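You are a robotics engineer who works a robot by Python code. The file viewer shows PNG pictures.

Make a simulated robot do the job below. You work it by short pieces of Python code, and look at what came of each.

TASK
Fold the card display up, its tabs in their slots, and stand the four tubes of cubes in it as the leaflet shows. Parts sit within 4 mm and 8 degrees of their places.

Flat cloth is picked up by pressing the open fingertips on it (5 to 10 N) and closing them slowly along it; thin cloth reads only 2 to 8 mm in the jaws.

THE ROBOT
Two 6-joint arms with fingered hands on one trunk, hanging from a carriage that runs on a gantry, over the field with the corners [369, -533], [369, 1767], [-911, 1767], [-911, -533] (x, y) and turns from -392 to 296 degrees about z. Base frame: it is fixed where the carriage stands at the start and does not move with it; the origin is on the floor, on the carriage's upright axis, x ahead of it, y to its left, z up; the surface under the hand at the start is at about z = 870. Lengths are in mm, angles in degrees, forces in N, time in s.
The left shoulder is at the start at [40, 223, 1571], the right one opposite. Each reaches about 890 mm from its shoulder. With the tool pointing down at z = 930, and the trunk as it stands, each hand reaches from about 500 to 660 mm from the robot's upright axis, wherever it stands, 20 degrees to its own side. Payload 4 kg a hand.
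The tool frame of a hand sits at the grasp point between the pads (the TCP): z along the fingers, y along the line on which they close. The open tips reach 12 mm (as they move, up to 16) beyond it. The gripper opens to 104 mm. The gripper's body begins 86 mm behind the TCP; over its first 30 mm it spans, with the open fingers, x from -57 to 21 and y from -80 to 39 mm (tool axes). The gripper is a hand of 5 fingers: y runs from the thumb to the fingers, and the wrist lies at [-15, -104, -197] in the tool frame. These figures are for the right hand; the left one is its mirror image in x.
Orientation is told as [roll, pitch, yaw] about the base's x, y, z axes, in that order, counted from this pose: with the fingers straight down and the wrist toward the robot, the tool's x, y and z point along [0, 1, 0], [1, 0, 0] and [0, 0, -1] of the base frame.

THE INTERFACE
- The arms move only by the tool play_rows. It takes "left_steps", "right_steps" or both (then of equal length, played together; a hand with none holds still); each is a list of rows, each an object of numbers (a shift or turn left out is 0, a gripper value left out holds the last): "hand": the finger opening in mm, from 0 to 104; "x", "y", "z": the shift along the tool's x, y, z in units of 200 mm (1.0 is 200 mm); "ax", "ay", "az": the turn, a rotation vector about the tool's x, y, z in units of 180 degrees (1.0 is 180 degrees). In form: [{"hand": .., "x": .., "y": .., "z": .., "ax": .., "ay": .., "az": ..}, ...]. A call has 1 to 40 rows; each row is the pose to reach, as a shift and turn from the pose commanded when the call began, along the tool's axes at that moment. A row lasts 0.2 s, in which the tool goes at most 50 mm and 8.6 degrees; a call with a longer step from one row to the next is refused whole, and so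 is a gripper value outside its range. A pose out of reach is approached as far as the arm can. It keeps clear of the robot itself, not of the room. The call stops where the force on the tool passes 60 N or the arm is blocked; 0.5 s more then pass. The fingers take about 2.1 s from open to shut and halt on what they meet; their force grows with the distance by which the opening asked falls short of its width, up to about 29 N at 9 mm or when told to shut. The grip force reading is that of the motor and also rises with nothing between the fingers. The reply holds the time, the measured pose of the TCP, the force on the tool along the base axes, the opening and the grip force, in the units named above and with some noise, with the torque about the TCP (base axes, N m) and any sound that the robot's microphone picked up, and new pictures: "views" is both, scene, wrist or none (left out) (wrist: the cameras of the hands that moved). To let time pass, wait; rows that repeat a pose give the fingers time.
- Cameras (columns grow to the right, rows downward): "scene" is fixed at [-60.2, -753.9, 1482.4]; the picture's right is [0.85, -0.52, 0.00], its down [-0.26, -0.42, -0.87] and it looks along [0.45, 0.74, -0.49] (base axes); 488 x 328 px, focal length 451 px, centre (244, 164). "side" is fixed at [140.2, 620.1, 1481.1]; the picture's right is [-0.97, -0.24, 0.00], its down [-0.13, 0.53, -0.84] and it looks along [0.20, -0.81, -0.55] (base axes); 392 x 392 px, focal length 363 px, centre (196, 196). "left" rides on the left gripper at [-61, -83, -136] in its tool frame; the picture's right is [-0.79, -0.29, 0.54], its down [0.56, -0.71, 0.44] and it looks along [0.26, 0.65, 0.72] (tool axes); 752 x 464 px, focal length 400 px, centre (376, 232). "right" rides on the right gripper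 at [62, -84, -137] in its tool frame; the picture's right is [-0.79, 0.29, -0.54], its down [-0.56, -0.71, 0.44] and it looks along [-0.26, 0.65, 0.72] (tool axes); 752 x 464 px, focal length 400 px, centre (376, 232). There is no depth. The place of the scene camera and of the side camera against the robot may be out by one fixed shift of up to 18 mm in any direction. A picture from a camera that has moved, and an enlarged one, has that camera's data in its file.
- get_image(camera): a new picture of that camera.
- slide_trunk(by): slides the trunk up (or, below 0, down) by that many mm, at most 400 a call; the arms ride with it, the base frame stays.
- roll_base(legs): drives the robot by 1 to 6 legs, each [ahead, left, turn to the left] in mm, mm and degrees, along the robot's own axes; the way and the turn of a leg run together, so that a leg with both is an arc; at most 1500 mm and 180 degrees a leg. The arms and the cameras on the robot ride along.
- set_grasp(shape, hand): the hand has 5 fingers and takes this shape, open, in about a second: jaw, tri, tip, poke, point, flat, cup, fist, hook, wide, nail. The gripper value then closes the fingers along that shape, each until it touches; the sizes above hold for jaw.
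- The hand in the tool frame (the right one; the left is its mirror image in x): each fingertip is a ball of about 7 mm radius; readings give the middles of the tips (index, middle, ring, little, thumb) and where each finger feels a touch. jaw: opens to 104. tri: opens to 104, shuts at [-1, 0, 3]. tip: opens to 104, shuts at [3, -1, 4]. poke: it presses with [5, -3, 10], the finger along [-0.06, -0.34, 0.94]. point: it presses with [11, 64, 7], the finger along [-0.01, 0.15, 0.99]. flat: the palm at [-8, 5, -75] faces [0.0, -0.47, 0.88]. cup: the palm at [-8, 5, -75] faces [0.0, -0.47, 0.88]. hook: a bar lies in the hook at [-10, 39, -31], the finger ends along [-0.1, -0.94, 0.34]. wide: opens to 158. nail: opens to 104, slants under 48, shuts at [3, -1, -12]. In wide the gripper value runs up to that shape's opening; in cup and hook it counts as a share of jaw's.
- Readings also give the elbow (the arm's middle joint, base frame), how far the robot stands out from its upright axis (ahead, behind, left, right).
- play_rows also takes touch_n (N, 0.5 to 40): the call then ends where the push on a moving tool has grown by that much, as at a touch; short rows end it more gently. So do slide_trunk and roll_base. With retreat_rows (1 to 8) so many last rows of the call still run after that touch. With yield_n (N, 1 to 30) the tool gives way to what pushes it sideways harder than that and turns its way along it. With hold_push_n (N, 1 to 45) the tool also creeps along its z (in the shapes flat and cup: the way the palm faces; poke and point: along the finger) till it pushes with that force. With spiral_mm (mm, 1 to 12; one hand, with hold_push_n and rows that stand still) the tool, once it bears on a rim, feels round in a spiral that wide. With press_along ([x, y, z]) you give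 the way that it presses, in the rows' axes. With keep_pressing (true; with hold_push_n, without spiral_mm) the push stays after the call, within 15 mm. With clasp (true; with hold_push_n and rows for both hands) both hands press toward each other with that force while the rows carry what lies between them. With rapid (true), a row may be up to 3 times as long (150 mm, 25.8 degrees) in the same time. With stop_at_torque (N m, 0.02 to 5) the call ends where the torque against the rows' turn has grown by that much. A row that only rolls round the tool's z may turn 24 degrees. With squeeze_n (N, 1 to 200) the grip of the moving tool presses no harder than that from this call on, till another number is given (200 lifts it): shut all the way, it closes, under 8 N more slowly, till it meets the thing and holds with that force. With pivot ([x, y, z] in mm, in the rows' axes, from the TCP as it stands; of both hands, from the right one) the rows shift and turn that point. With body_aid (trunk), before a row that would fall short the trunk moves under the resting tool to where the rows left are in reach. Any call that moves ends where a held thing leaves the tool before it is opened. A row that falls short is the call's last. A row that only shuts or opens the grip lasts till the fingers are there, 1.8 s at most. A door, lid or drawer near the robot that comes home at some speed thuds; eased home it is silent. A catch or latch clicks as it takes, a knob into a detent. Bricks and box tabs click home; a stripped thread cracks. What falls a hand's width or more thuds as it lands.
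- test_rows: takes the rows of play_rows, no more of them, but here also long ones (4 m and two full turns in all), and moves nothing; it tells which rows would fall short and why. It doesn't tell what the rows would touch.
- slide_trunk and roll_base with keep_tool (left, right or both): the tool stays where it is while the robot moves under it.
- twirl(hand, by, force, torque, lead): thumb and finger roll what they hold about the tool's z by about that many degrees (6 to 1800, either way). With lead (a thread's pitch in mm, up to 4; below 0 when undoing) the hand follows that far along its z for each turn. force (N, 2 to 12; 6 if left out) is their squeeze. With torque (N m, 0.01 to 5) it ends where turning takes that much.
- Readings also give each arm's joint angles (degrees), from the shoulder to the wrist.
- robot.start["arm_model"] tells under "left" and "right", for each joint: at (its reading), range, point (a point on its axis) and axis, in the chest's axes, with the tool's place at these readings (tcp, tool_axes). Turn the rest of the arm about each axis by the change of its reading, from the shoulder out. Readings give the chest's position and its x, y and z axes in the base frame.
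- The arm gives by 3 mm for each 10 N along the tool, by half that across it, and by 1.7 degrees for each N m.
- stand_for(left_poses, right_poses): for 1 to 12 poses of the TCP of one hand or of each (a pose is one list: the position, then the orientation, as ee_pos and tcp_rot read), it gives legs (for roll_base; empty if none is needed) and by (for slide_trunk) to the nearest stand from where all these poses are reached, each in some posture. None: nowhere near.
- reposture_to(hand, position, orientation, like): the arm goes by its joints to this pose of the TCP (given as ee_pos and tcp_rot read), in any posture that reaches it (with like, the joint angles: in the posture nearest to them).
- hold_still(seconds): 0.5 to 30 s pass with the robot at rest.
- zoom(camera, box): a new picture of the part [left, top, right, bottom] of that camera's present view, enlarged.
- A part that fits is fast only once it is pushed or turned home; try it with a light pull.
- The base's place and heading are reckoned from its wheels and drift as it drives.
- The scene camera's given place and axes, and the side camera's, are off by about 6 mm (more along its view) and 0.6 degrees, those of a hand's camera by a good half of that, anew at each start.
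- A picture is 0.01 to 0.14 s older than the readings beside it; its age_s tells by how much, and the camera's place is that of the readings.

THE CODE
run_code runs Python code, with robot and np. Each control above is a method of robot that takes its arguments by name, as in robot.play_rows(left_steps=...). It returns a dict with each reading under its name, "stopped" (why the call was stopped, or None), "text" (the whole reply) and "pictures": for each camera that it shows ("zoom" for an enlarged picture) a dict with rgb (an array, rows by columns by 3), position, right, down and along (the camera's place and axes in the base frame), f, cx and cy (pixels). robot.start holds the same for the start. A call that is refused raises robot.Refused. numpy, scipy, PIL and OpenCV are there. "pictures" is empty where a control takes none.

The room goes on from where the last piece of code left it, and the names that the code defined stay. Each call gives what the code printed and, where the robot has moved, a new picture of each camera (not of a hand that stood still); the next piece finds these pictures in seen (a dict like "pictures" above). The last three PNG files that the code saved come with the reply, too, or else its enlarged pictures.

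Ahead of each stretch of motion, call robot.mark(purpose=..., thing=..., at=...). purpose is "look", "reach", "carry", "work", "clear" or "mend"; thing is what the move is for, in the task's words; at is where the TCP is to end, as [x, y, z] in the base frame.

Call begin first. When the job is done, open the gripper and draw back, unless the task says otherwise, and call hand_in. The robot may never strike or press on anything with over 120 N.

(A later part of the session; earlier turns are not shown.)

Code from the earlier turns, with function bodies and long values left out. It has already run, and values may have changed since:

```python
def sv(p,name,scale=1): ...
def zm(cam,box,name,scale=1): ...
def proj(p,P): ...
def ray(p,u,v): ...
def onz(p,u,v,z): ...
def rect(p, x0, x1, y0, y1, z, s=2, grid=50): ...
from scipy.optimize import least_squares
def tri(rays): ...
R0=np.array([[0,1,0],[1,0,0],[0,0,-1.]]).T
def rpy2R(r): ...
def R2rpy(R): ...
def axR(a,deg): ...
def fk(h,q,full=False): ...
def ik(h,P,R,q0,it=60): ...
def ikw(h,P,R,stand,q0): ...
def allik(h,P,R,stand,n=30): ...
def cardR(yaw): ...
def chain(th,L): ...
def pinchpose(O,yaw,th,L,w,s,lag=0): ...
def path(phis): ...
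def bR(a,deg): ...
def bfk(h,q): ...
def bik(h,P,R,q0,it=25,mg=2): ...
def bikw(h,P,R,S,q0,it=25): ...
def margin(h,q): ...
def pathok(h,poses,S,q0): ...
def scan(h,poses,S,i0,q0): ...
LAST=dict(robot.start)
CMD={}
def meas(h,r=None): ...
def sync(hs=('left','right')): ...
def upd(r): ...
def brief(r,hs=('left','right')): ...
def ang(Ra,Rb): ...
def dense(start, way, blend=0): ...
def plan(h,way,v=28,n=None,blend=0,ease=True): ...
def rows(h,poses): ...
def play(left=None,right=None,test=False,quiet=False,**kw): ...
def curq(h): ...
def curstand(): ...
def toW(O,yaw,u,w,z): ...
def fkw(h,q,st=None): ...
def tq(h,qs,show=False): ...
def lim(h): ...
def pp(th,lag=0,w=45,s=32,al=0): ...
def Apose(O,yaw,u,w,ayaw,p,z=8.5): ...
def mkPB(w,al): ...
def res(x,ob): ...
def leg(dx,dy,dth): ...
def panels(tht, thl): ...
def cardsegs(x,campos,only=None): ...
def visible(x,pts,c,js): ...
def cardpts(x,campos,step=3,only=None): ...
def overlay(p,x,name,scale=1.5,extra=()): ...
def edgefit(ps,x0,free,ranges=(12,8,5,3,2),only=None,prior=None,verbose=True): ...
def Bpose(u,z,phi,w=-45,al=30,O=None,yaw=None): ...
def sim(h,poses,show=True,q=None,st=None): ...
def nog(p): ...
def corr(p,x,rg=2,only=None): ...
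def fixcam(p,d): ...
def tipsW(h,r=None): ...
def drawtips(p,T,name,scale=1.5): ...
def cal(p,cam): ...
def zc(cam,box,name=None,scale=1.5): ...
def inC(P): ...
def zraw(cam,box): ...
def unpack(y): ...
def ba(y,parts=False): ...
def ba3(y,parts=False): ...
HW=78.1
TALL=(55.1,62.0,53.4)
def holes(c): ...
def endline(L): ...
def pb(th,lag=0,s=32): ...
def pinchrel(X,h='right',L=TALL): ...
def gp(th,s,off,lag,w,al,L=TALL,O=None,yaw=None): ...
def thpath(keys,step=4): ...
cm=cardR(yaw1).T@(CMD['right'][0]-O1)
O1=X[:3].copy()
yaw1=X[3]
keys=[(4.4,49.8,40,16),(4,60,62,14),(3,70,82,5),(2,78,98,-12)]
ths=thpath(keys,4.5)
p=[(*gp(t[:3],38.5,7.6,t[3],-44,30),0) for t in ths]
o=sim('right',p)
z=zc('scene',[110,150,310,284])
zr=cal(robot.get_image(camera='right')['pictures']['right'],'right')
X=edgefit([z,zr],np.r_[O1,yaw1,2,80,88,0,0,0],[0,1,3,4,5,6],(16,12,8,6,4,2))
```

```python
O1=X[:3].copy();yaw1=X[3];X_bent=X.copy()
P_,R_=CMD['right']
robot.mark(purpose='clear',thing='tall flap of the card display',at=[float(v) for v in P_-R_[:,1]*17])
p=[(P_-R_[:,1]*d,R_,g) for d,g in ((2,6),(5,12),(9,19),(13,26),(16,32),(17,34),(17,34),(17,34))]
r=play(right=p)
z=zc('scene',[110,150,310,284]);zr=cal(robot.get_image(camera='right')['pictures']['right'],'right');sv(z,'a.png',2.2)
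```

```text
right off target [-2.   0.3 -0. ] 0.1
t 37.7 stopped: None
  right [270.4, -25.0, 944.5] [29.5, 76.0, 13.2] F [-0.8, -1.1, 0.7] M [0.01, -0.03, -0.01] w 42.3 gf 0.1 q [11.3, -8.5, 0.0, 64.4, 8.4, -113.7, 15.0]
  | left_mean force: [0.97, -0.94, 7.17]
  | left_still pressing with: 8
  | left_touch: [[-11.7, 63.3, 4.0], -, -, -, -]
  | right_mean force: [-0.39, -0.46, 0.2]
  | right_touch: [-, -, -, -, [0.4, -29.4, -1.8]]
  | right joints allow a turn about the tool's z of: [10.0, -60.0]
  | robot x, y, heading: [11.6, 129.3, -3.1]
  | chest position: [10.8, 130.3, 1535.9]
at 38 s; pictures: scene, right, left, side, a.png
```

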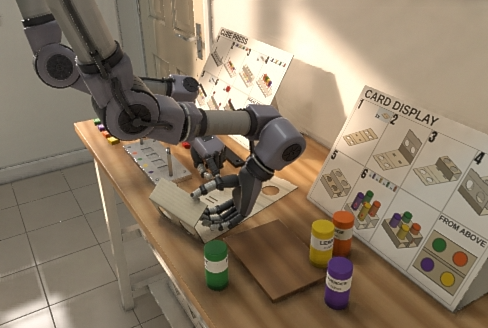

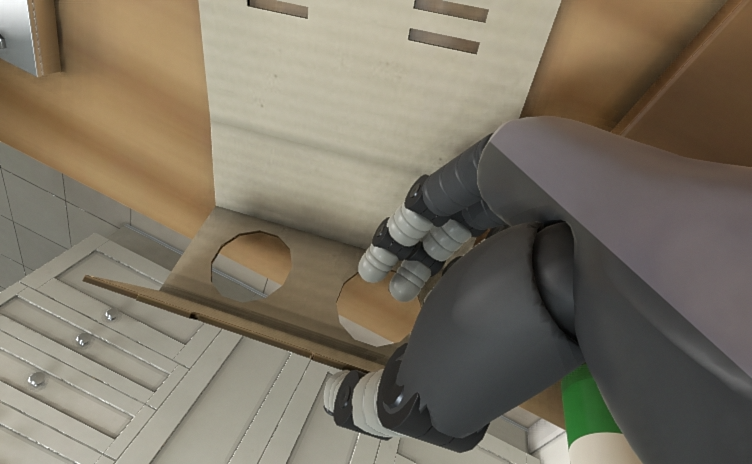

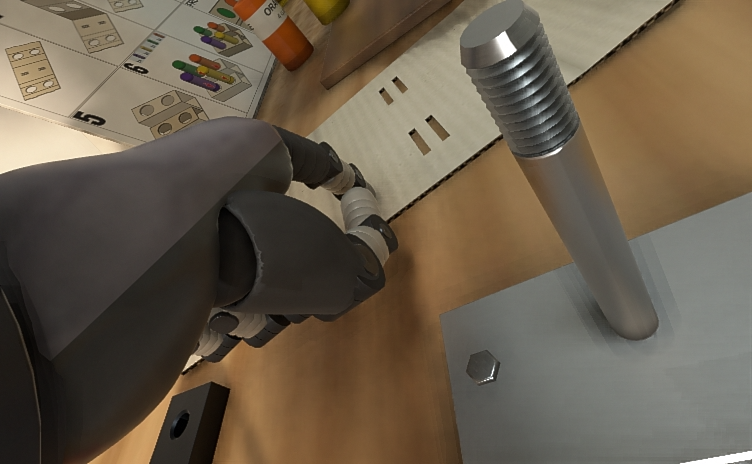

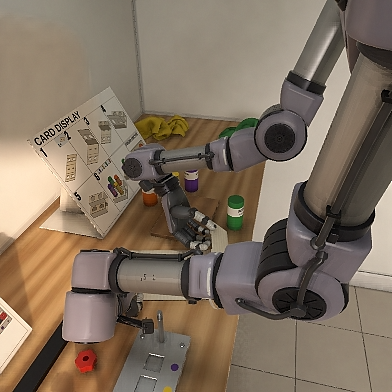

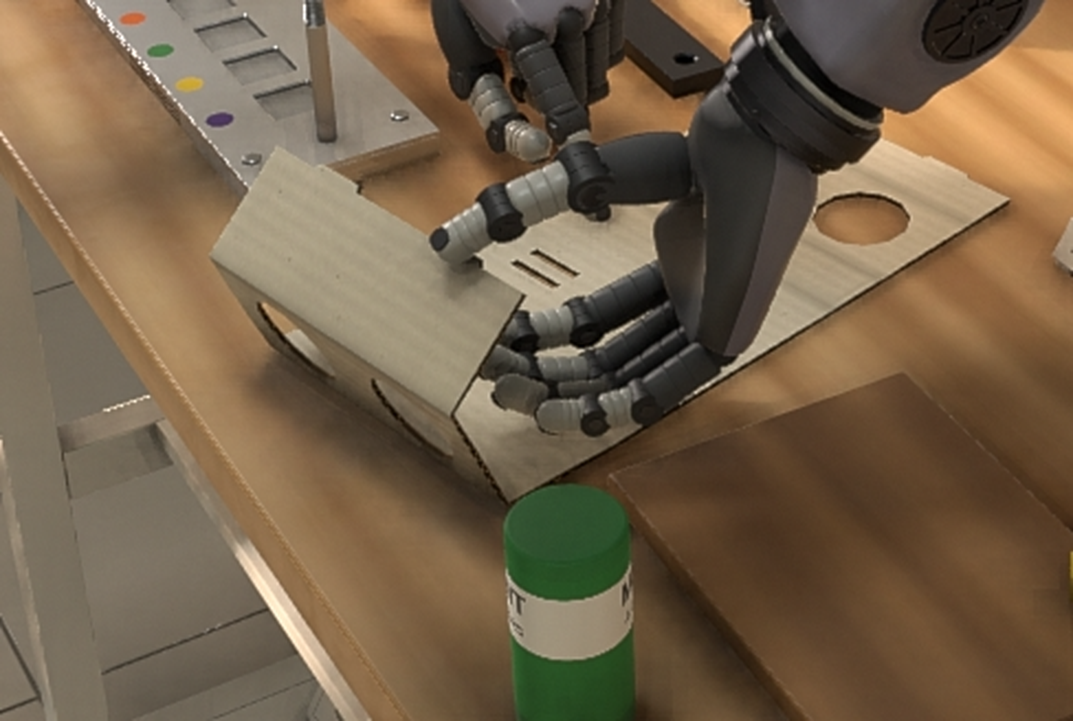

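```python
X=edgefit([z,zr],np.r_[O1,yaw1,5,57,84,0,0,0],[0,1,3,4,5,6],(16,12,8,6,4,2));overlay(z,X,'a.png',2.2);overlay(zr,X,'b.png');print(pinchrel(X))
print([inC(t) for t in tipsW('right')],chain(X[4:7],TALL))
```

```text
fit [291.9, 25.2, 871.3, 13.8, 4.6, 60.7, 70.4, 0.0, 0.0, 0.0] n 804 inl 588
{'s': np.float64(43.1), 'off': np.float64(24.5), 'w': np.float64(-43.7), 'phi_plate': np.float64(135.8), 'phi_hand': np.float64(166.0)}
[array([-25.2, -34.3,  50.1]), array([-34.4, -50. ,  48.4]), array([-40.2, -67.1,  45.7]), array([-38.9, -90.8,  45.4]), array([-41.2, -42.8, 107.6])] (array([[  0. ,   0. ],
       [-54.9,   4.4],
       [-80.8,  60.8],
       [-42.5,  98. ]]), np.float64(135.78019028300162))
at 38 s; pictures: a.png, b.png
```

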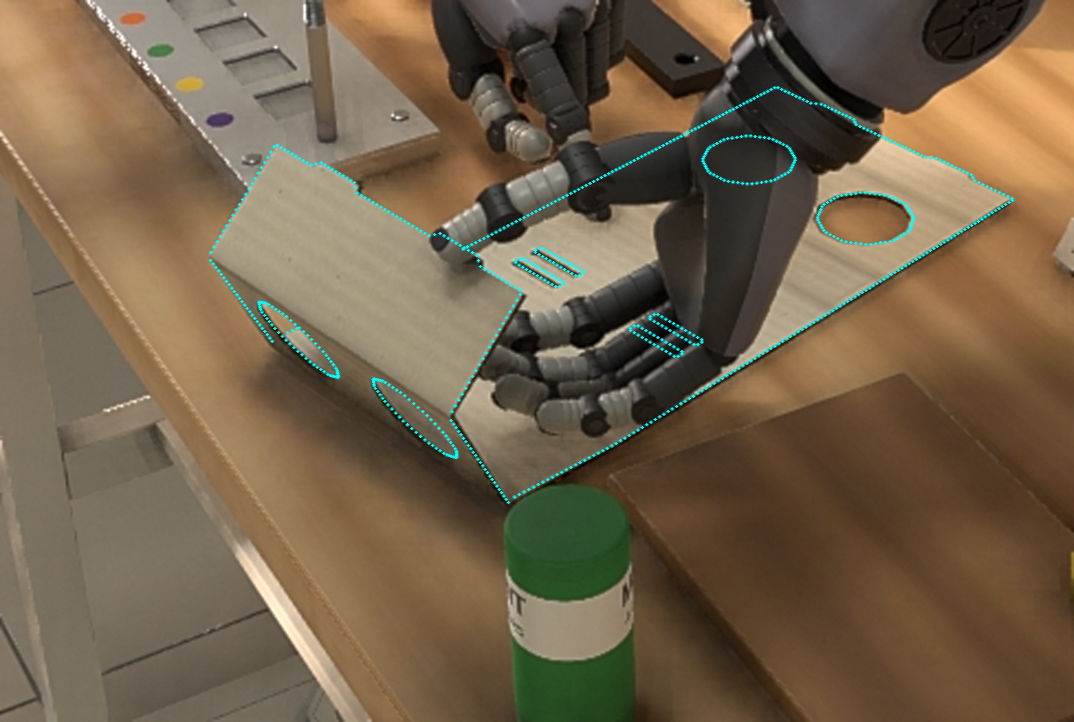

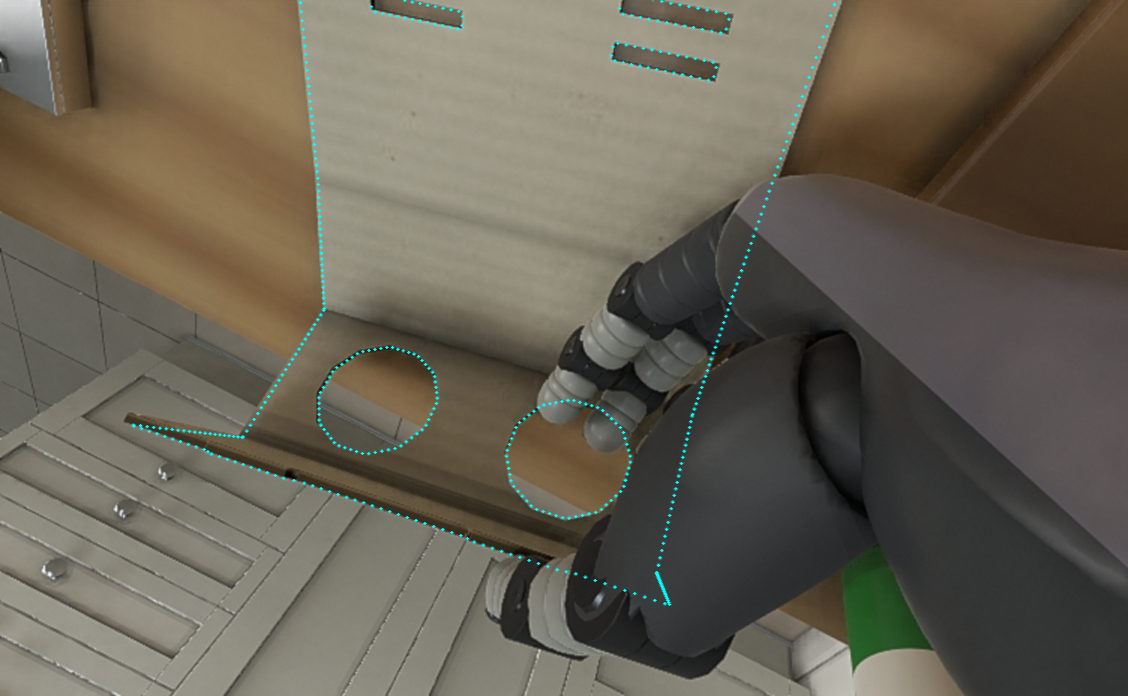

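```python
O1=X[:3].copy();yaw1=X[3]
TT=np.array(LAST['right_fingertips'][4]);print(TT)
def tp(u,z,phi,w,al,tip=None):
    tip=TT if tip is None else tip
    R_=cardR(yaw1)@axR([0,1,0],phi-90)@R0@axR([0,1,0],al);return toW(O1,yaw1,u,w,z)-R_@tip,R_
c0=inC(CMD['right'][0]+CMD['right'][1]@TT);print(c0)
way=[(*tp(c0[0]-1,c0[2]-5,150,c0[1],30),34),(*tp(c0[0]-3,c0[2]-13,130,c0[1],30),34),(*tp(c0[0]-5,c0[2]-28,112,c0[1],30),34),(*tp(c0[0]-7,56,102,c0[1],30),34)]
p=plan('right',way,v=20,blend=0);o=sim('right',p,False);print(len(p),o[:,6].max(),o[:,1].min(),o[:,4].min())
robot.mark(purpose='work',thing='tall flap of the card display',at=[float(v) for v in p[-1][0]])
r=play(right=p+[p[-1]]*2)
z=zc('scene',[110,150,310,284]);zr=cal(robot.get_image(camera='right')['pictures']['right'],'right')
X=edgefit([z,zr],np.r_[O1,yaw1,0,50,130,0,0,0],[0,1,3,4,5,6],(16,12,8,6,4,2));overlay(z,X,'a.png',2.2);overlay(zr,X,'b.png');print([inC(t) for t in tipsW('right')],chain(X[4:7],TALL))
```

```text
[ -0.1 -35.7   1.1]
[-40.6 -44.  107.6]
19 0.04657894415666463 -8.447354826537559 -113.19080179370256
right off target [-1.9  1.3  1. ] 0.5
t 43.0 stopped: None
  right [288.5, -19.6, 921.8] [29.7, 12.4, 13.8] F [-0.1, -0.6, 2.7] M [-0.02, 0.06, -0.01] w 38.3 gf 0.0 q [-19.6, -2.6, 0.0, 103.6, 31.2, -67.6, -13.3]
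  | left_mean force: [-0.19, -0.36, 9.06]
  | left_still pressing with: 8
  | left_touch: [[-12.0, 61.4, 3.9], -, -, -, -]
  | right_mean force: [-0.62, -0.03, 2.21]
  | right_touch: [-, -, -, -, [-5.8, -34.2, 10.6]]
  | right joints allow a turn about the tool's z of: [20.0, -110.0]
  | robot x, y, heading: [11.7, 129.3, -3.1]
  | chest position: [10.9, 130.3, 1535.9]
fit [290.9, 24.8, 871.3, 13.6, -0.1, 51.7, 135.0, 0.0, 0.0, 0.0] n 926 inl 714
[array([  9.5, -33.6,  45.9]), array([  7.1, -49.4,  37. ]), array([  7. , -66.4,  30.6]), array([  7.9, -90.2,  31.9]), array([-46.4, -41.3,  54.8])] (array([[  0. ,   0. ],
       [-55.1,  -0.1],
       [-93.6,  48.5],
       [-40.5,  42.4]]), np.float64(186.65189467101123))
at 43 s; pictures: scene, right, left, side, a.png, b.png
```

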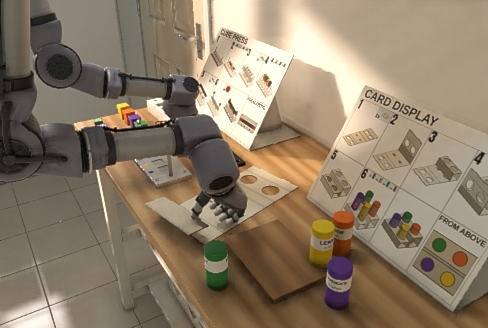

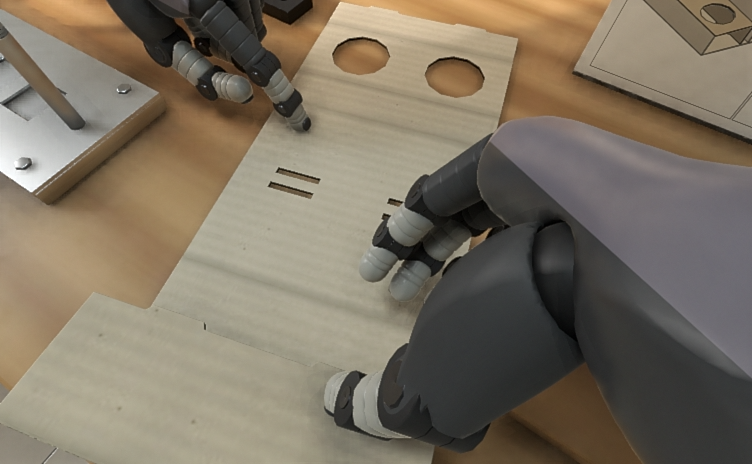

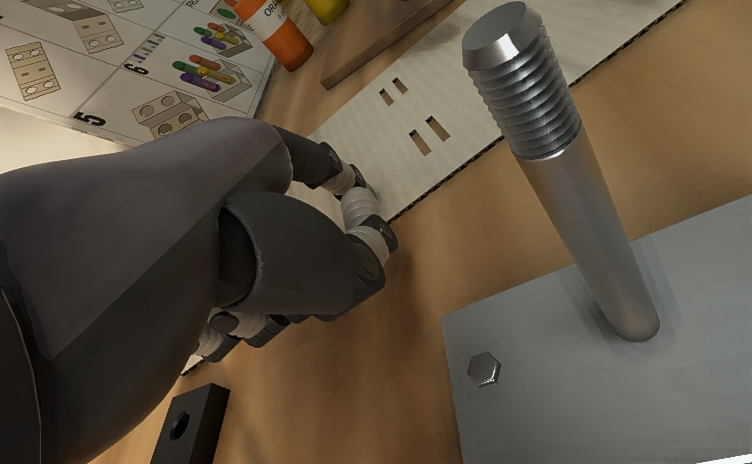

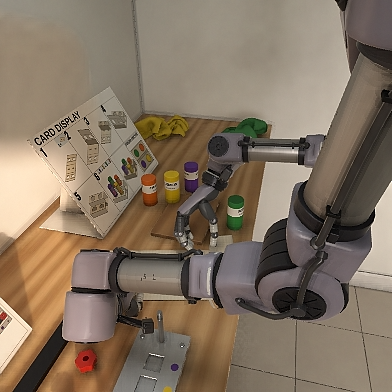

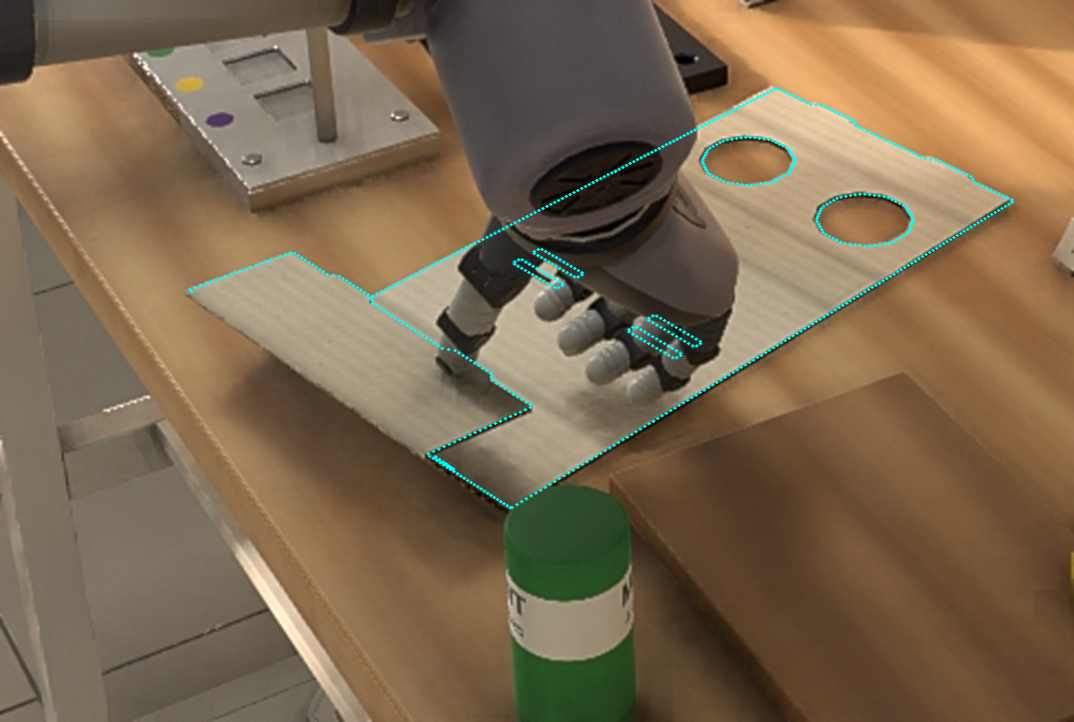

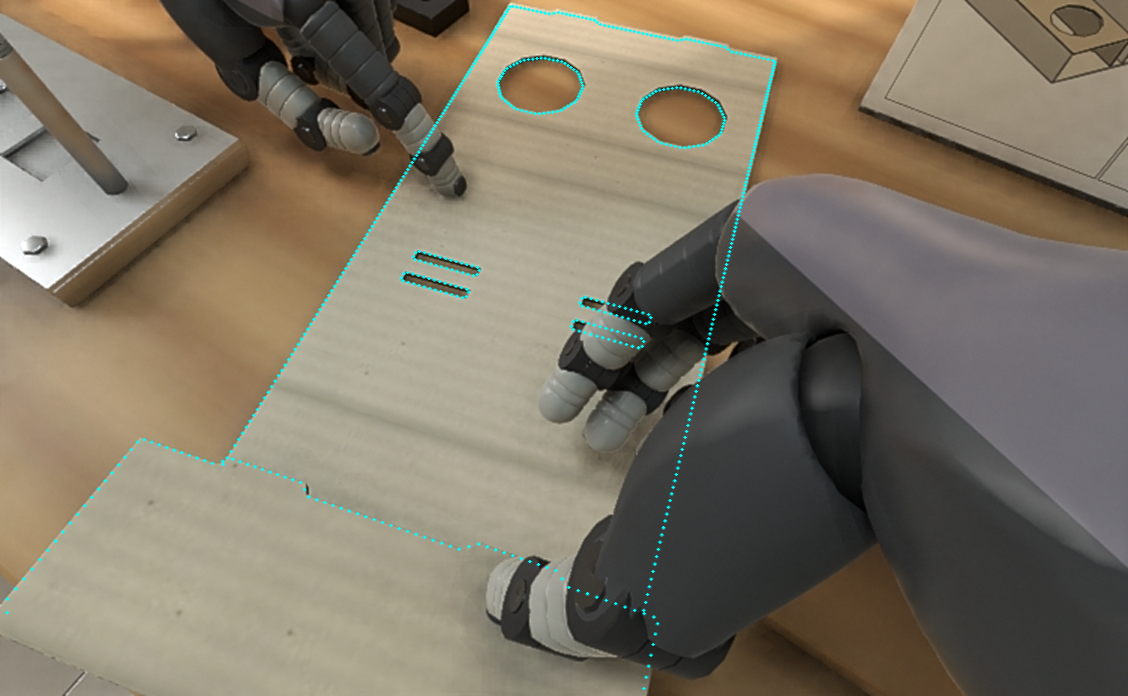

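```python
O1=X[:3].copy();yaw1=X[3]
def thumb(g): return np.array([0,-(g+14)/2.,2.5])
def tpg(u,z,phi,w,al,g): return (*tp(u,z,phi,w,al,thumb(g)),g)
way=[tpg(-58,70,100,-42,30,36),tpg(-72,96,95,-38,30,50),tpg(-100,100,88,-25,30,80),tpg(-132,72,82,-12,30,100),tpg(-126,34,78,-9,30,100)]
p=plan('right',way,v=16,blend=12);o=sim('right',p,False);print(len(p),o[:,6].max(),o[:,7].max(),o[:,1].min(),o[:,4].min())
# later poses, offline only
sim('right',[tpg(-80,75,82,-9,30,100),tpg(-40,92,88,-9,30,100),tpg(10,88,95,-9,30,100),tpg(50,64,100,-9,30,100),tpg(50,64,100,-9,38,100)],q=o[-1,:6])
robot.mark(purpose='reach',thing='tall flap of the card display',at=[float(v) for v in p[-1][0]])
r=play(right=p)
z=zc('scene',[110,150,310,284]);zr=cal(robot.get_image(camera='right')['pictures']['right'],'right')
X=edgefit([z,zr],np.r_[O1,yaw1,0,42,97,0,0,0],[0,1,3,4,5,6],(16,12,8,6,4,2));overlay(z,X,'a.png',2.2);overlay(zr,X,'b.png');print([inC(t) for t in tipsW('right')],chain(X[4:7],TALL))
```

```text
13 0.058039797026717944 5.634218537107564 -2.195598261247417 -66.93035757933606
[[-32  -3 113  47 -52 -31   0  17]
 [-24  -8 112  35 -61 -22   0  12]
 [-13 -10 103  26 -67 -16  11  11]
 [ -4 -10  89  23 -66 -13  18  14]
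 [ -3  -7  86  34 -66 -11   0  11]]
right off target [-1.8  0.9 -0.4] 0.4
t 46.0 stopped: None
  right [222.8, -0.9, 918.9] [29.9, -11.7, 13.8] F [-0.7, -1.0, 0.3] M [0.02, 0.06, 0.01] w 95.8 gf 0.1 q [-36.8, 2.5, 0.0, 107.2, 63.0, -42.1, -46.2]
  | left_still pressing with: 8
  | left_touch: [[-11.8, 62.6, 3.4], -, -, -, -]
  | right joints allow a turn about the tool's z of: [20.0, -130.0]
  | robot x, y, heading: [11.6, 129.3, -3.1]
  | chest position: [10.9, 130.3, 1535.9]
fit [290.4, 24.6, 871.3, 13.8, -0.3, 45.1, 85.9, 0.0, 0.0, 0.0] n 780 inl 641
[array([-17.6,   2.5,  61.4]), array([-14.7, -15.5,  51.1]), array([-13.4, -35.8,  43.6]), array([-17.9, -63.8,  45.1]), array([-128.5,   -7.8,   34.6])] (array([[  0. ,   0. ],
       [-55.1,  -0.3],
       [-99.1,  43.4],
       [-64.2,  83.8]]), np.float64(130.74031936292675))
at 46 s; pictures: scene, right, left, side, a.png, b.png
```

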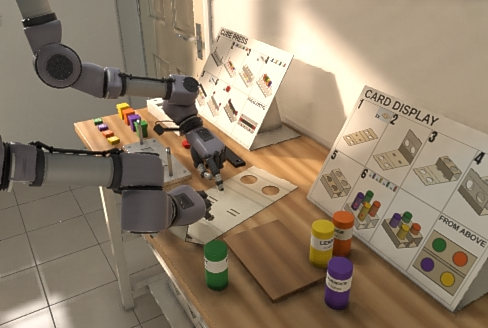

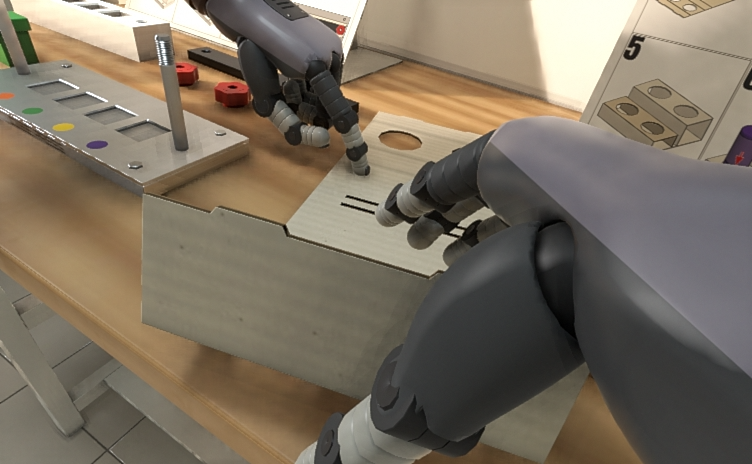

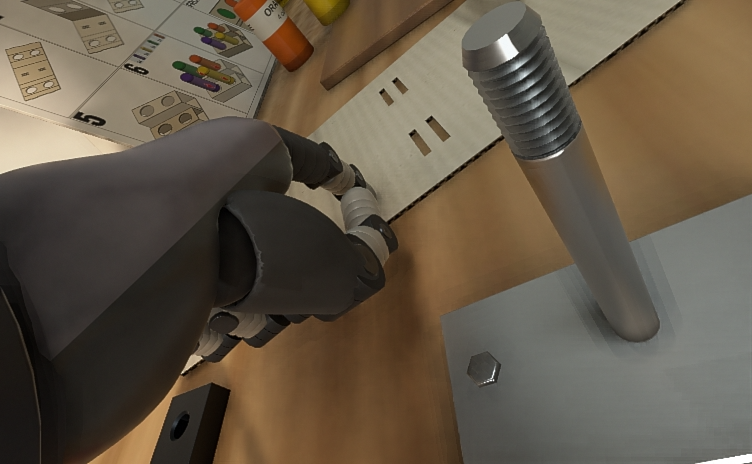

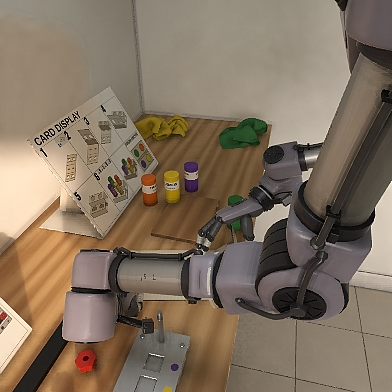

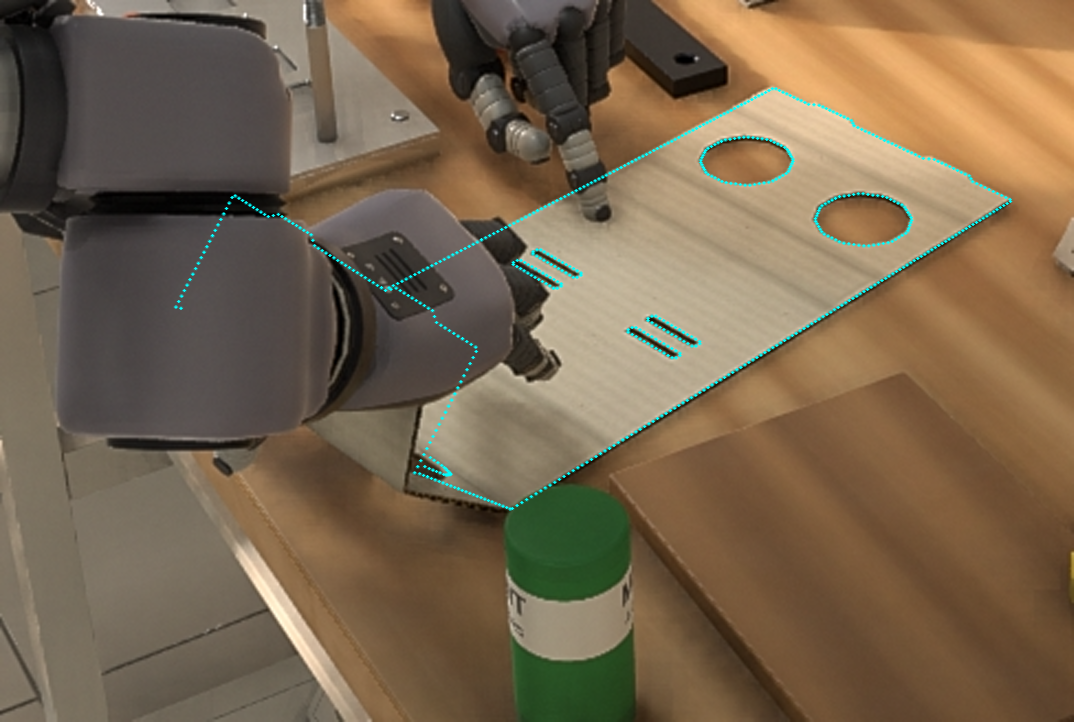

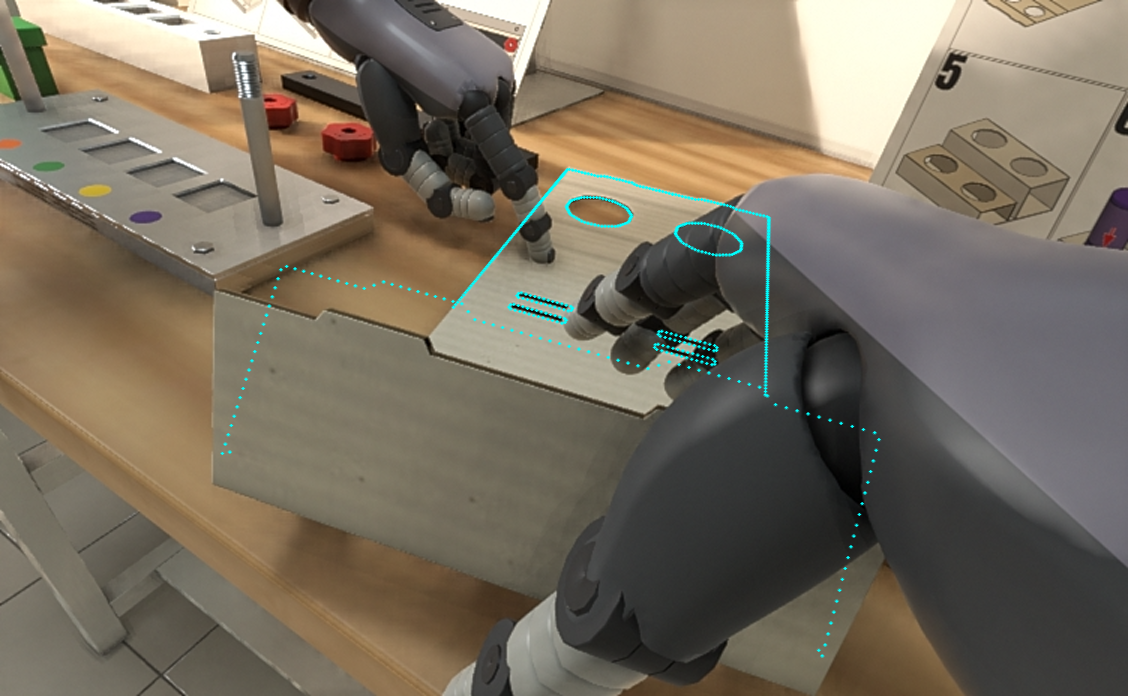

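```python
def cpt(x,j,s,w,n=0):
    o,d,nn,L,_=panels(x[4:7],x[7:10])[j]
    s=L if s=='L' else s
    return x[:3]+cardR(x[3])@(o+d*s+np.array([0,w,0])+nn*n)
def ptfit(obs,x0,free):
    x=np.array(x0,float);free=list(free)
    def rs(y):
        xx=x.copy();xx[free]=y
        return np.concatenate([proj(p,cpt(xx,*c))-np.array(uv)/s for p,s,c,uv in obs])
    f=least_squares(rs,x[free]);x[free]=f.x;print('ptfit',x.round(1).tolist(),f.fun.round(1));return x
X=ptfit([(zr,1.5,(3,'L',HW,-1.5),(216,291)),(zr,1.5,(3,0,HW,-1.5),(213,484)),(z,2.2,(3,0,-HW,0),(407,492))],X,[5,6])
X=edgefit([z,zr],X,[0,1,3,4,5,6],(6,4,2));overlay(zr,X,'b.png');print(chain(X[4:7],TALL))
```

```text
ptfit [290.4, 24.6, 871.3, 13.8, -0.3, 39.1, 69.5, 0.0, 0.0, 0.0] [-0.  -0.1 -0.7 -0.1 -0.  -0.1]
fit [290.4, 24.1, 871.3, 14.0, 0.6, 38.1, 69.1, 0.0, 0.0, 0.0] n 832 inl 694
(array([[   0. ,    0. ],
       [ -55.1,    0.5],
       [-103.5,   39.3],
       [ -87.3,   90.1]]), np.float64(107.72300331519061))
at 46 s; pictures: b.png
```

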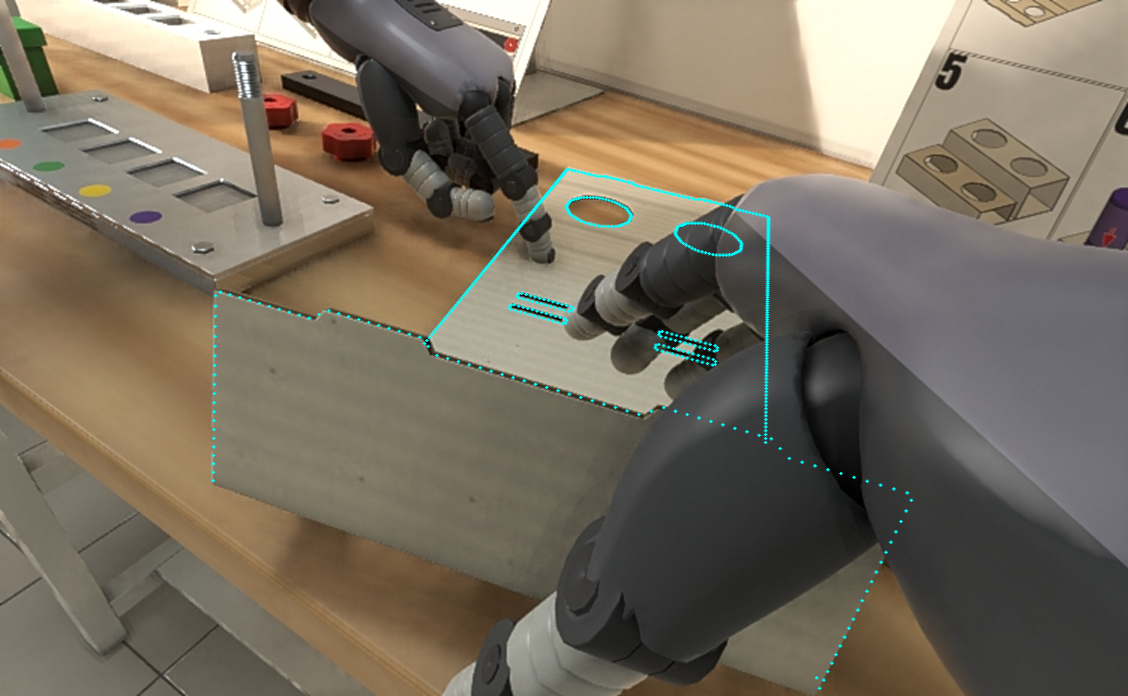

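```python
O1=X[:3].copy();yaw1=X[3]
def ontop(th1,th2,a,n,L=TALL):
    pts,_=chain((th1,th2,0),L);e=(pts[2]-pts[1])/L[1];no=np.array([-e[1],e[0]]);return pts[1]+a*e+n*no
def tabtip(th,L=TALL):
    pts,phi=chain(th,L);e=(pts[3]-pts[2])/L[2];return pts[3]+3*e
H=lambda a,b:chain((a,b,0),TALL)[0][2]
keys=[(H(0.6,38)+[-12,-9],78,30),(H(10,43)+[-10.5,-11],78,30),(H(20,49)+[-10.3,-12],79,30),(H(30,55)+[-9.8,-12],80,30),(ontop(40,63,50,9),82,31),(ontop(48,71,48.5,9),84,33),(ontop(55,81,47,9),86,35),(ontop(60,91,45.5,9.3),88,37),(ontop(63.5,100,44,9.6),90,38),(ontop(66,106,43,10),90,39)]
print([k[0].round(0).tolist() for k in keys],tabtip((66,106,69)))
way=[tpg(k[0][0],k[0][1],k[1],-9,k[2],100) for k in keys]
p=plan('right',way,v=9,blend=4);o=sim('right',p,False);print(len(p),o[:,6].max(),o[:,7].max(),o[:,1].min(),o[:,4].min())
robot.mark(purpose='work',thing='tall flap of the card display',at=[float(v) for v in p[-1][0]])
r=play(right=p+[p[-1]]*2)
z=zc('scene',[110,150,310,284]);zr=cal(robot.get_image(camera='right')['pictures']['right'],'right');zl=cal(robot.get_image(camera='left')['pictures']['left'],'left')
X=edgefit([z,zr],np.r_[O1,yaw1,66,106,69,0,0,0],[0,1,3,4,5,6],(16,12,8,6,4,2));overlay(z,X,'a.png',2.2);overlay(zr,X,'b.png');overlay(zl,X,'c.png');print([inC(t) for t in tipsW('right')],chain(X[4:7],TALL),tabtip(X[4:7]))
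```

```text
[[-116.0, 30.0], [-102.0, 48.0], [-84.0, 65.0], [-63.0, 77.0], [-40.0, 86.0], [-21.0, 88.0], [-4.0, 84.0], [8.0, 78.0], [15.0, 71.0], [19.0, 66.0]] [66.3  9.6]
22 0.19332756514691266 2.5668488627024146 -5.158326588719208 -61.323653820341086
right off target [-2.6  2.1 -0.5] 0.5
t 50.9 stopped: None
  right [363.9, 34.2, 938.9] [38.8, 0.3, 14.3] F [-0.3, 0.0, 0.1] M [-0.01, 0.02, -0.01] w 96.0 gf 0.0 q [-11.6, -4.5, 0.0, 95.8, 44.3, -61.6, -20.0]
  | left_mean force: [0.48, -0.12, 9.3]
  | left_still pressing with: 8
  | left_touch: [[-11.8, 62.2, 3.5], -, -, -, -]
  | right_mean force: [-0.2, 0.25, -0.07]
  | right joints allow a turn about the tool's z of: [20.0, -150.0]
  | robot x, y, heading: [11.6, 129.3, -3.1]
  | chest position: [10.9, 130.4, 1535.9]
fit [290.8, 24.2, 871.3, 14.0, 43.4, 110.6, 71.6, 0.0, 0.0, 0.0] n 592 inl 463
[array([130. ,   3.1,  71.5]), array([130.8, -13. ,  58.2]), array([130.5, -31.9,  47.5]), array([126. , -61. ,  47.6]), array([16.3, -7. , 66.5])] (array([[  0. ,   0. ],
       [-40. ,  37.9],
       [ 15.7,  65. ],
       [ 53.1,  26.9]]), np.float64(225.5668693327317)) [55.2 24.8]
at 51 s; pictures: scene, right, side, a.png, b.png, c.png
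```

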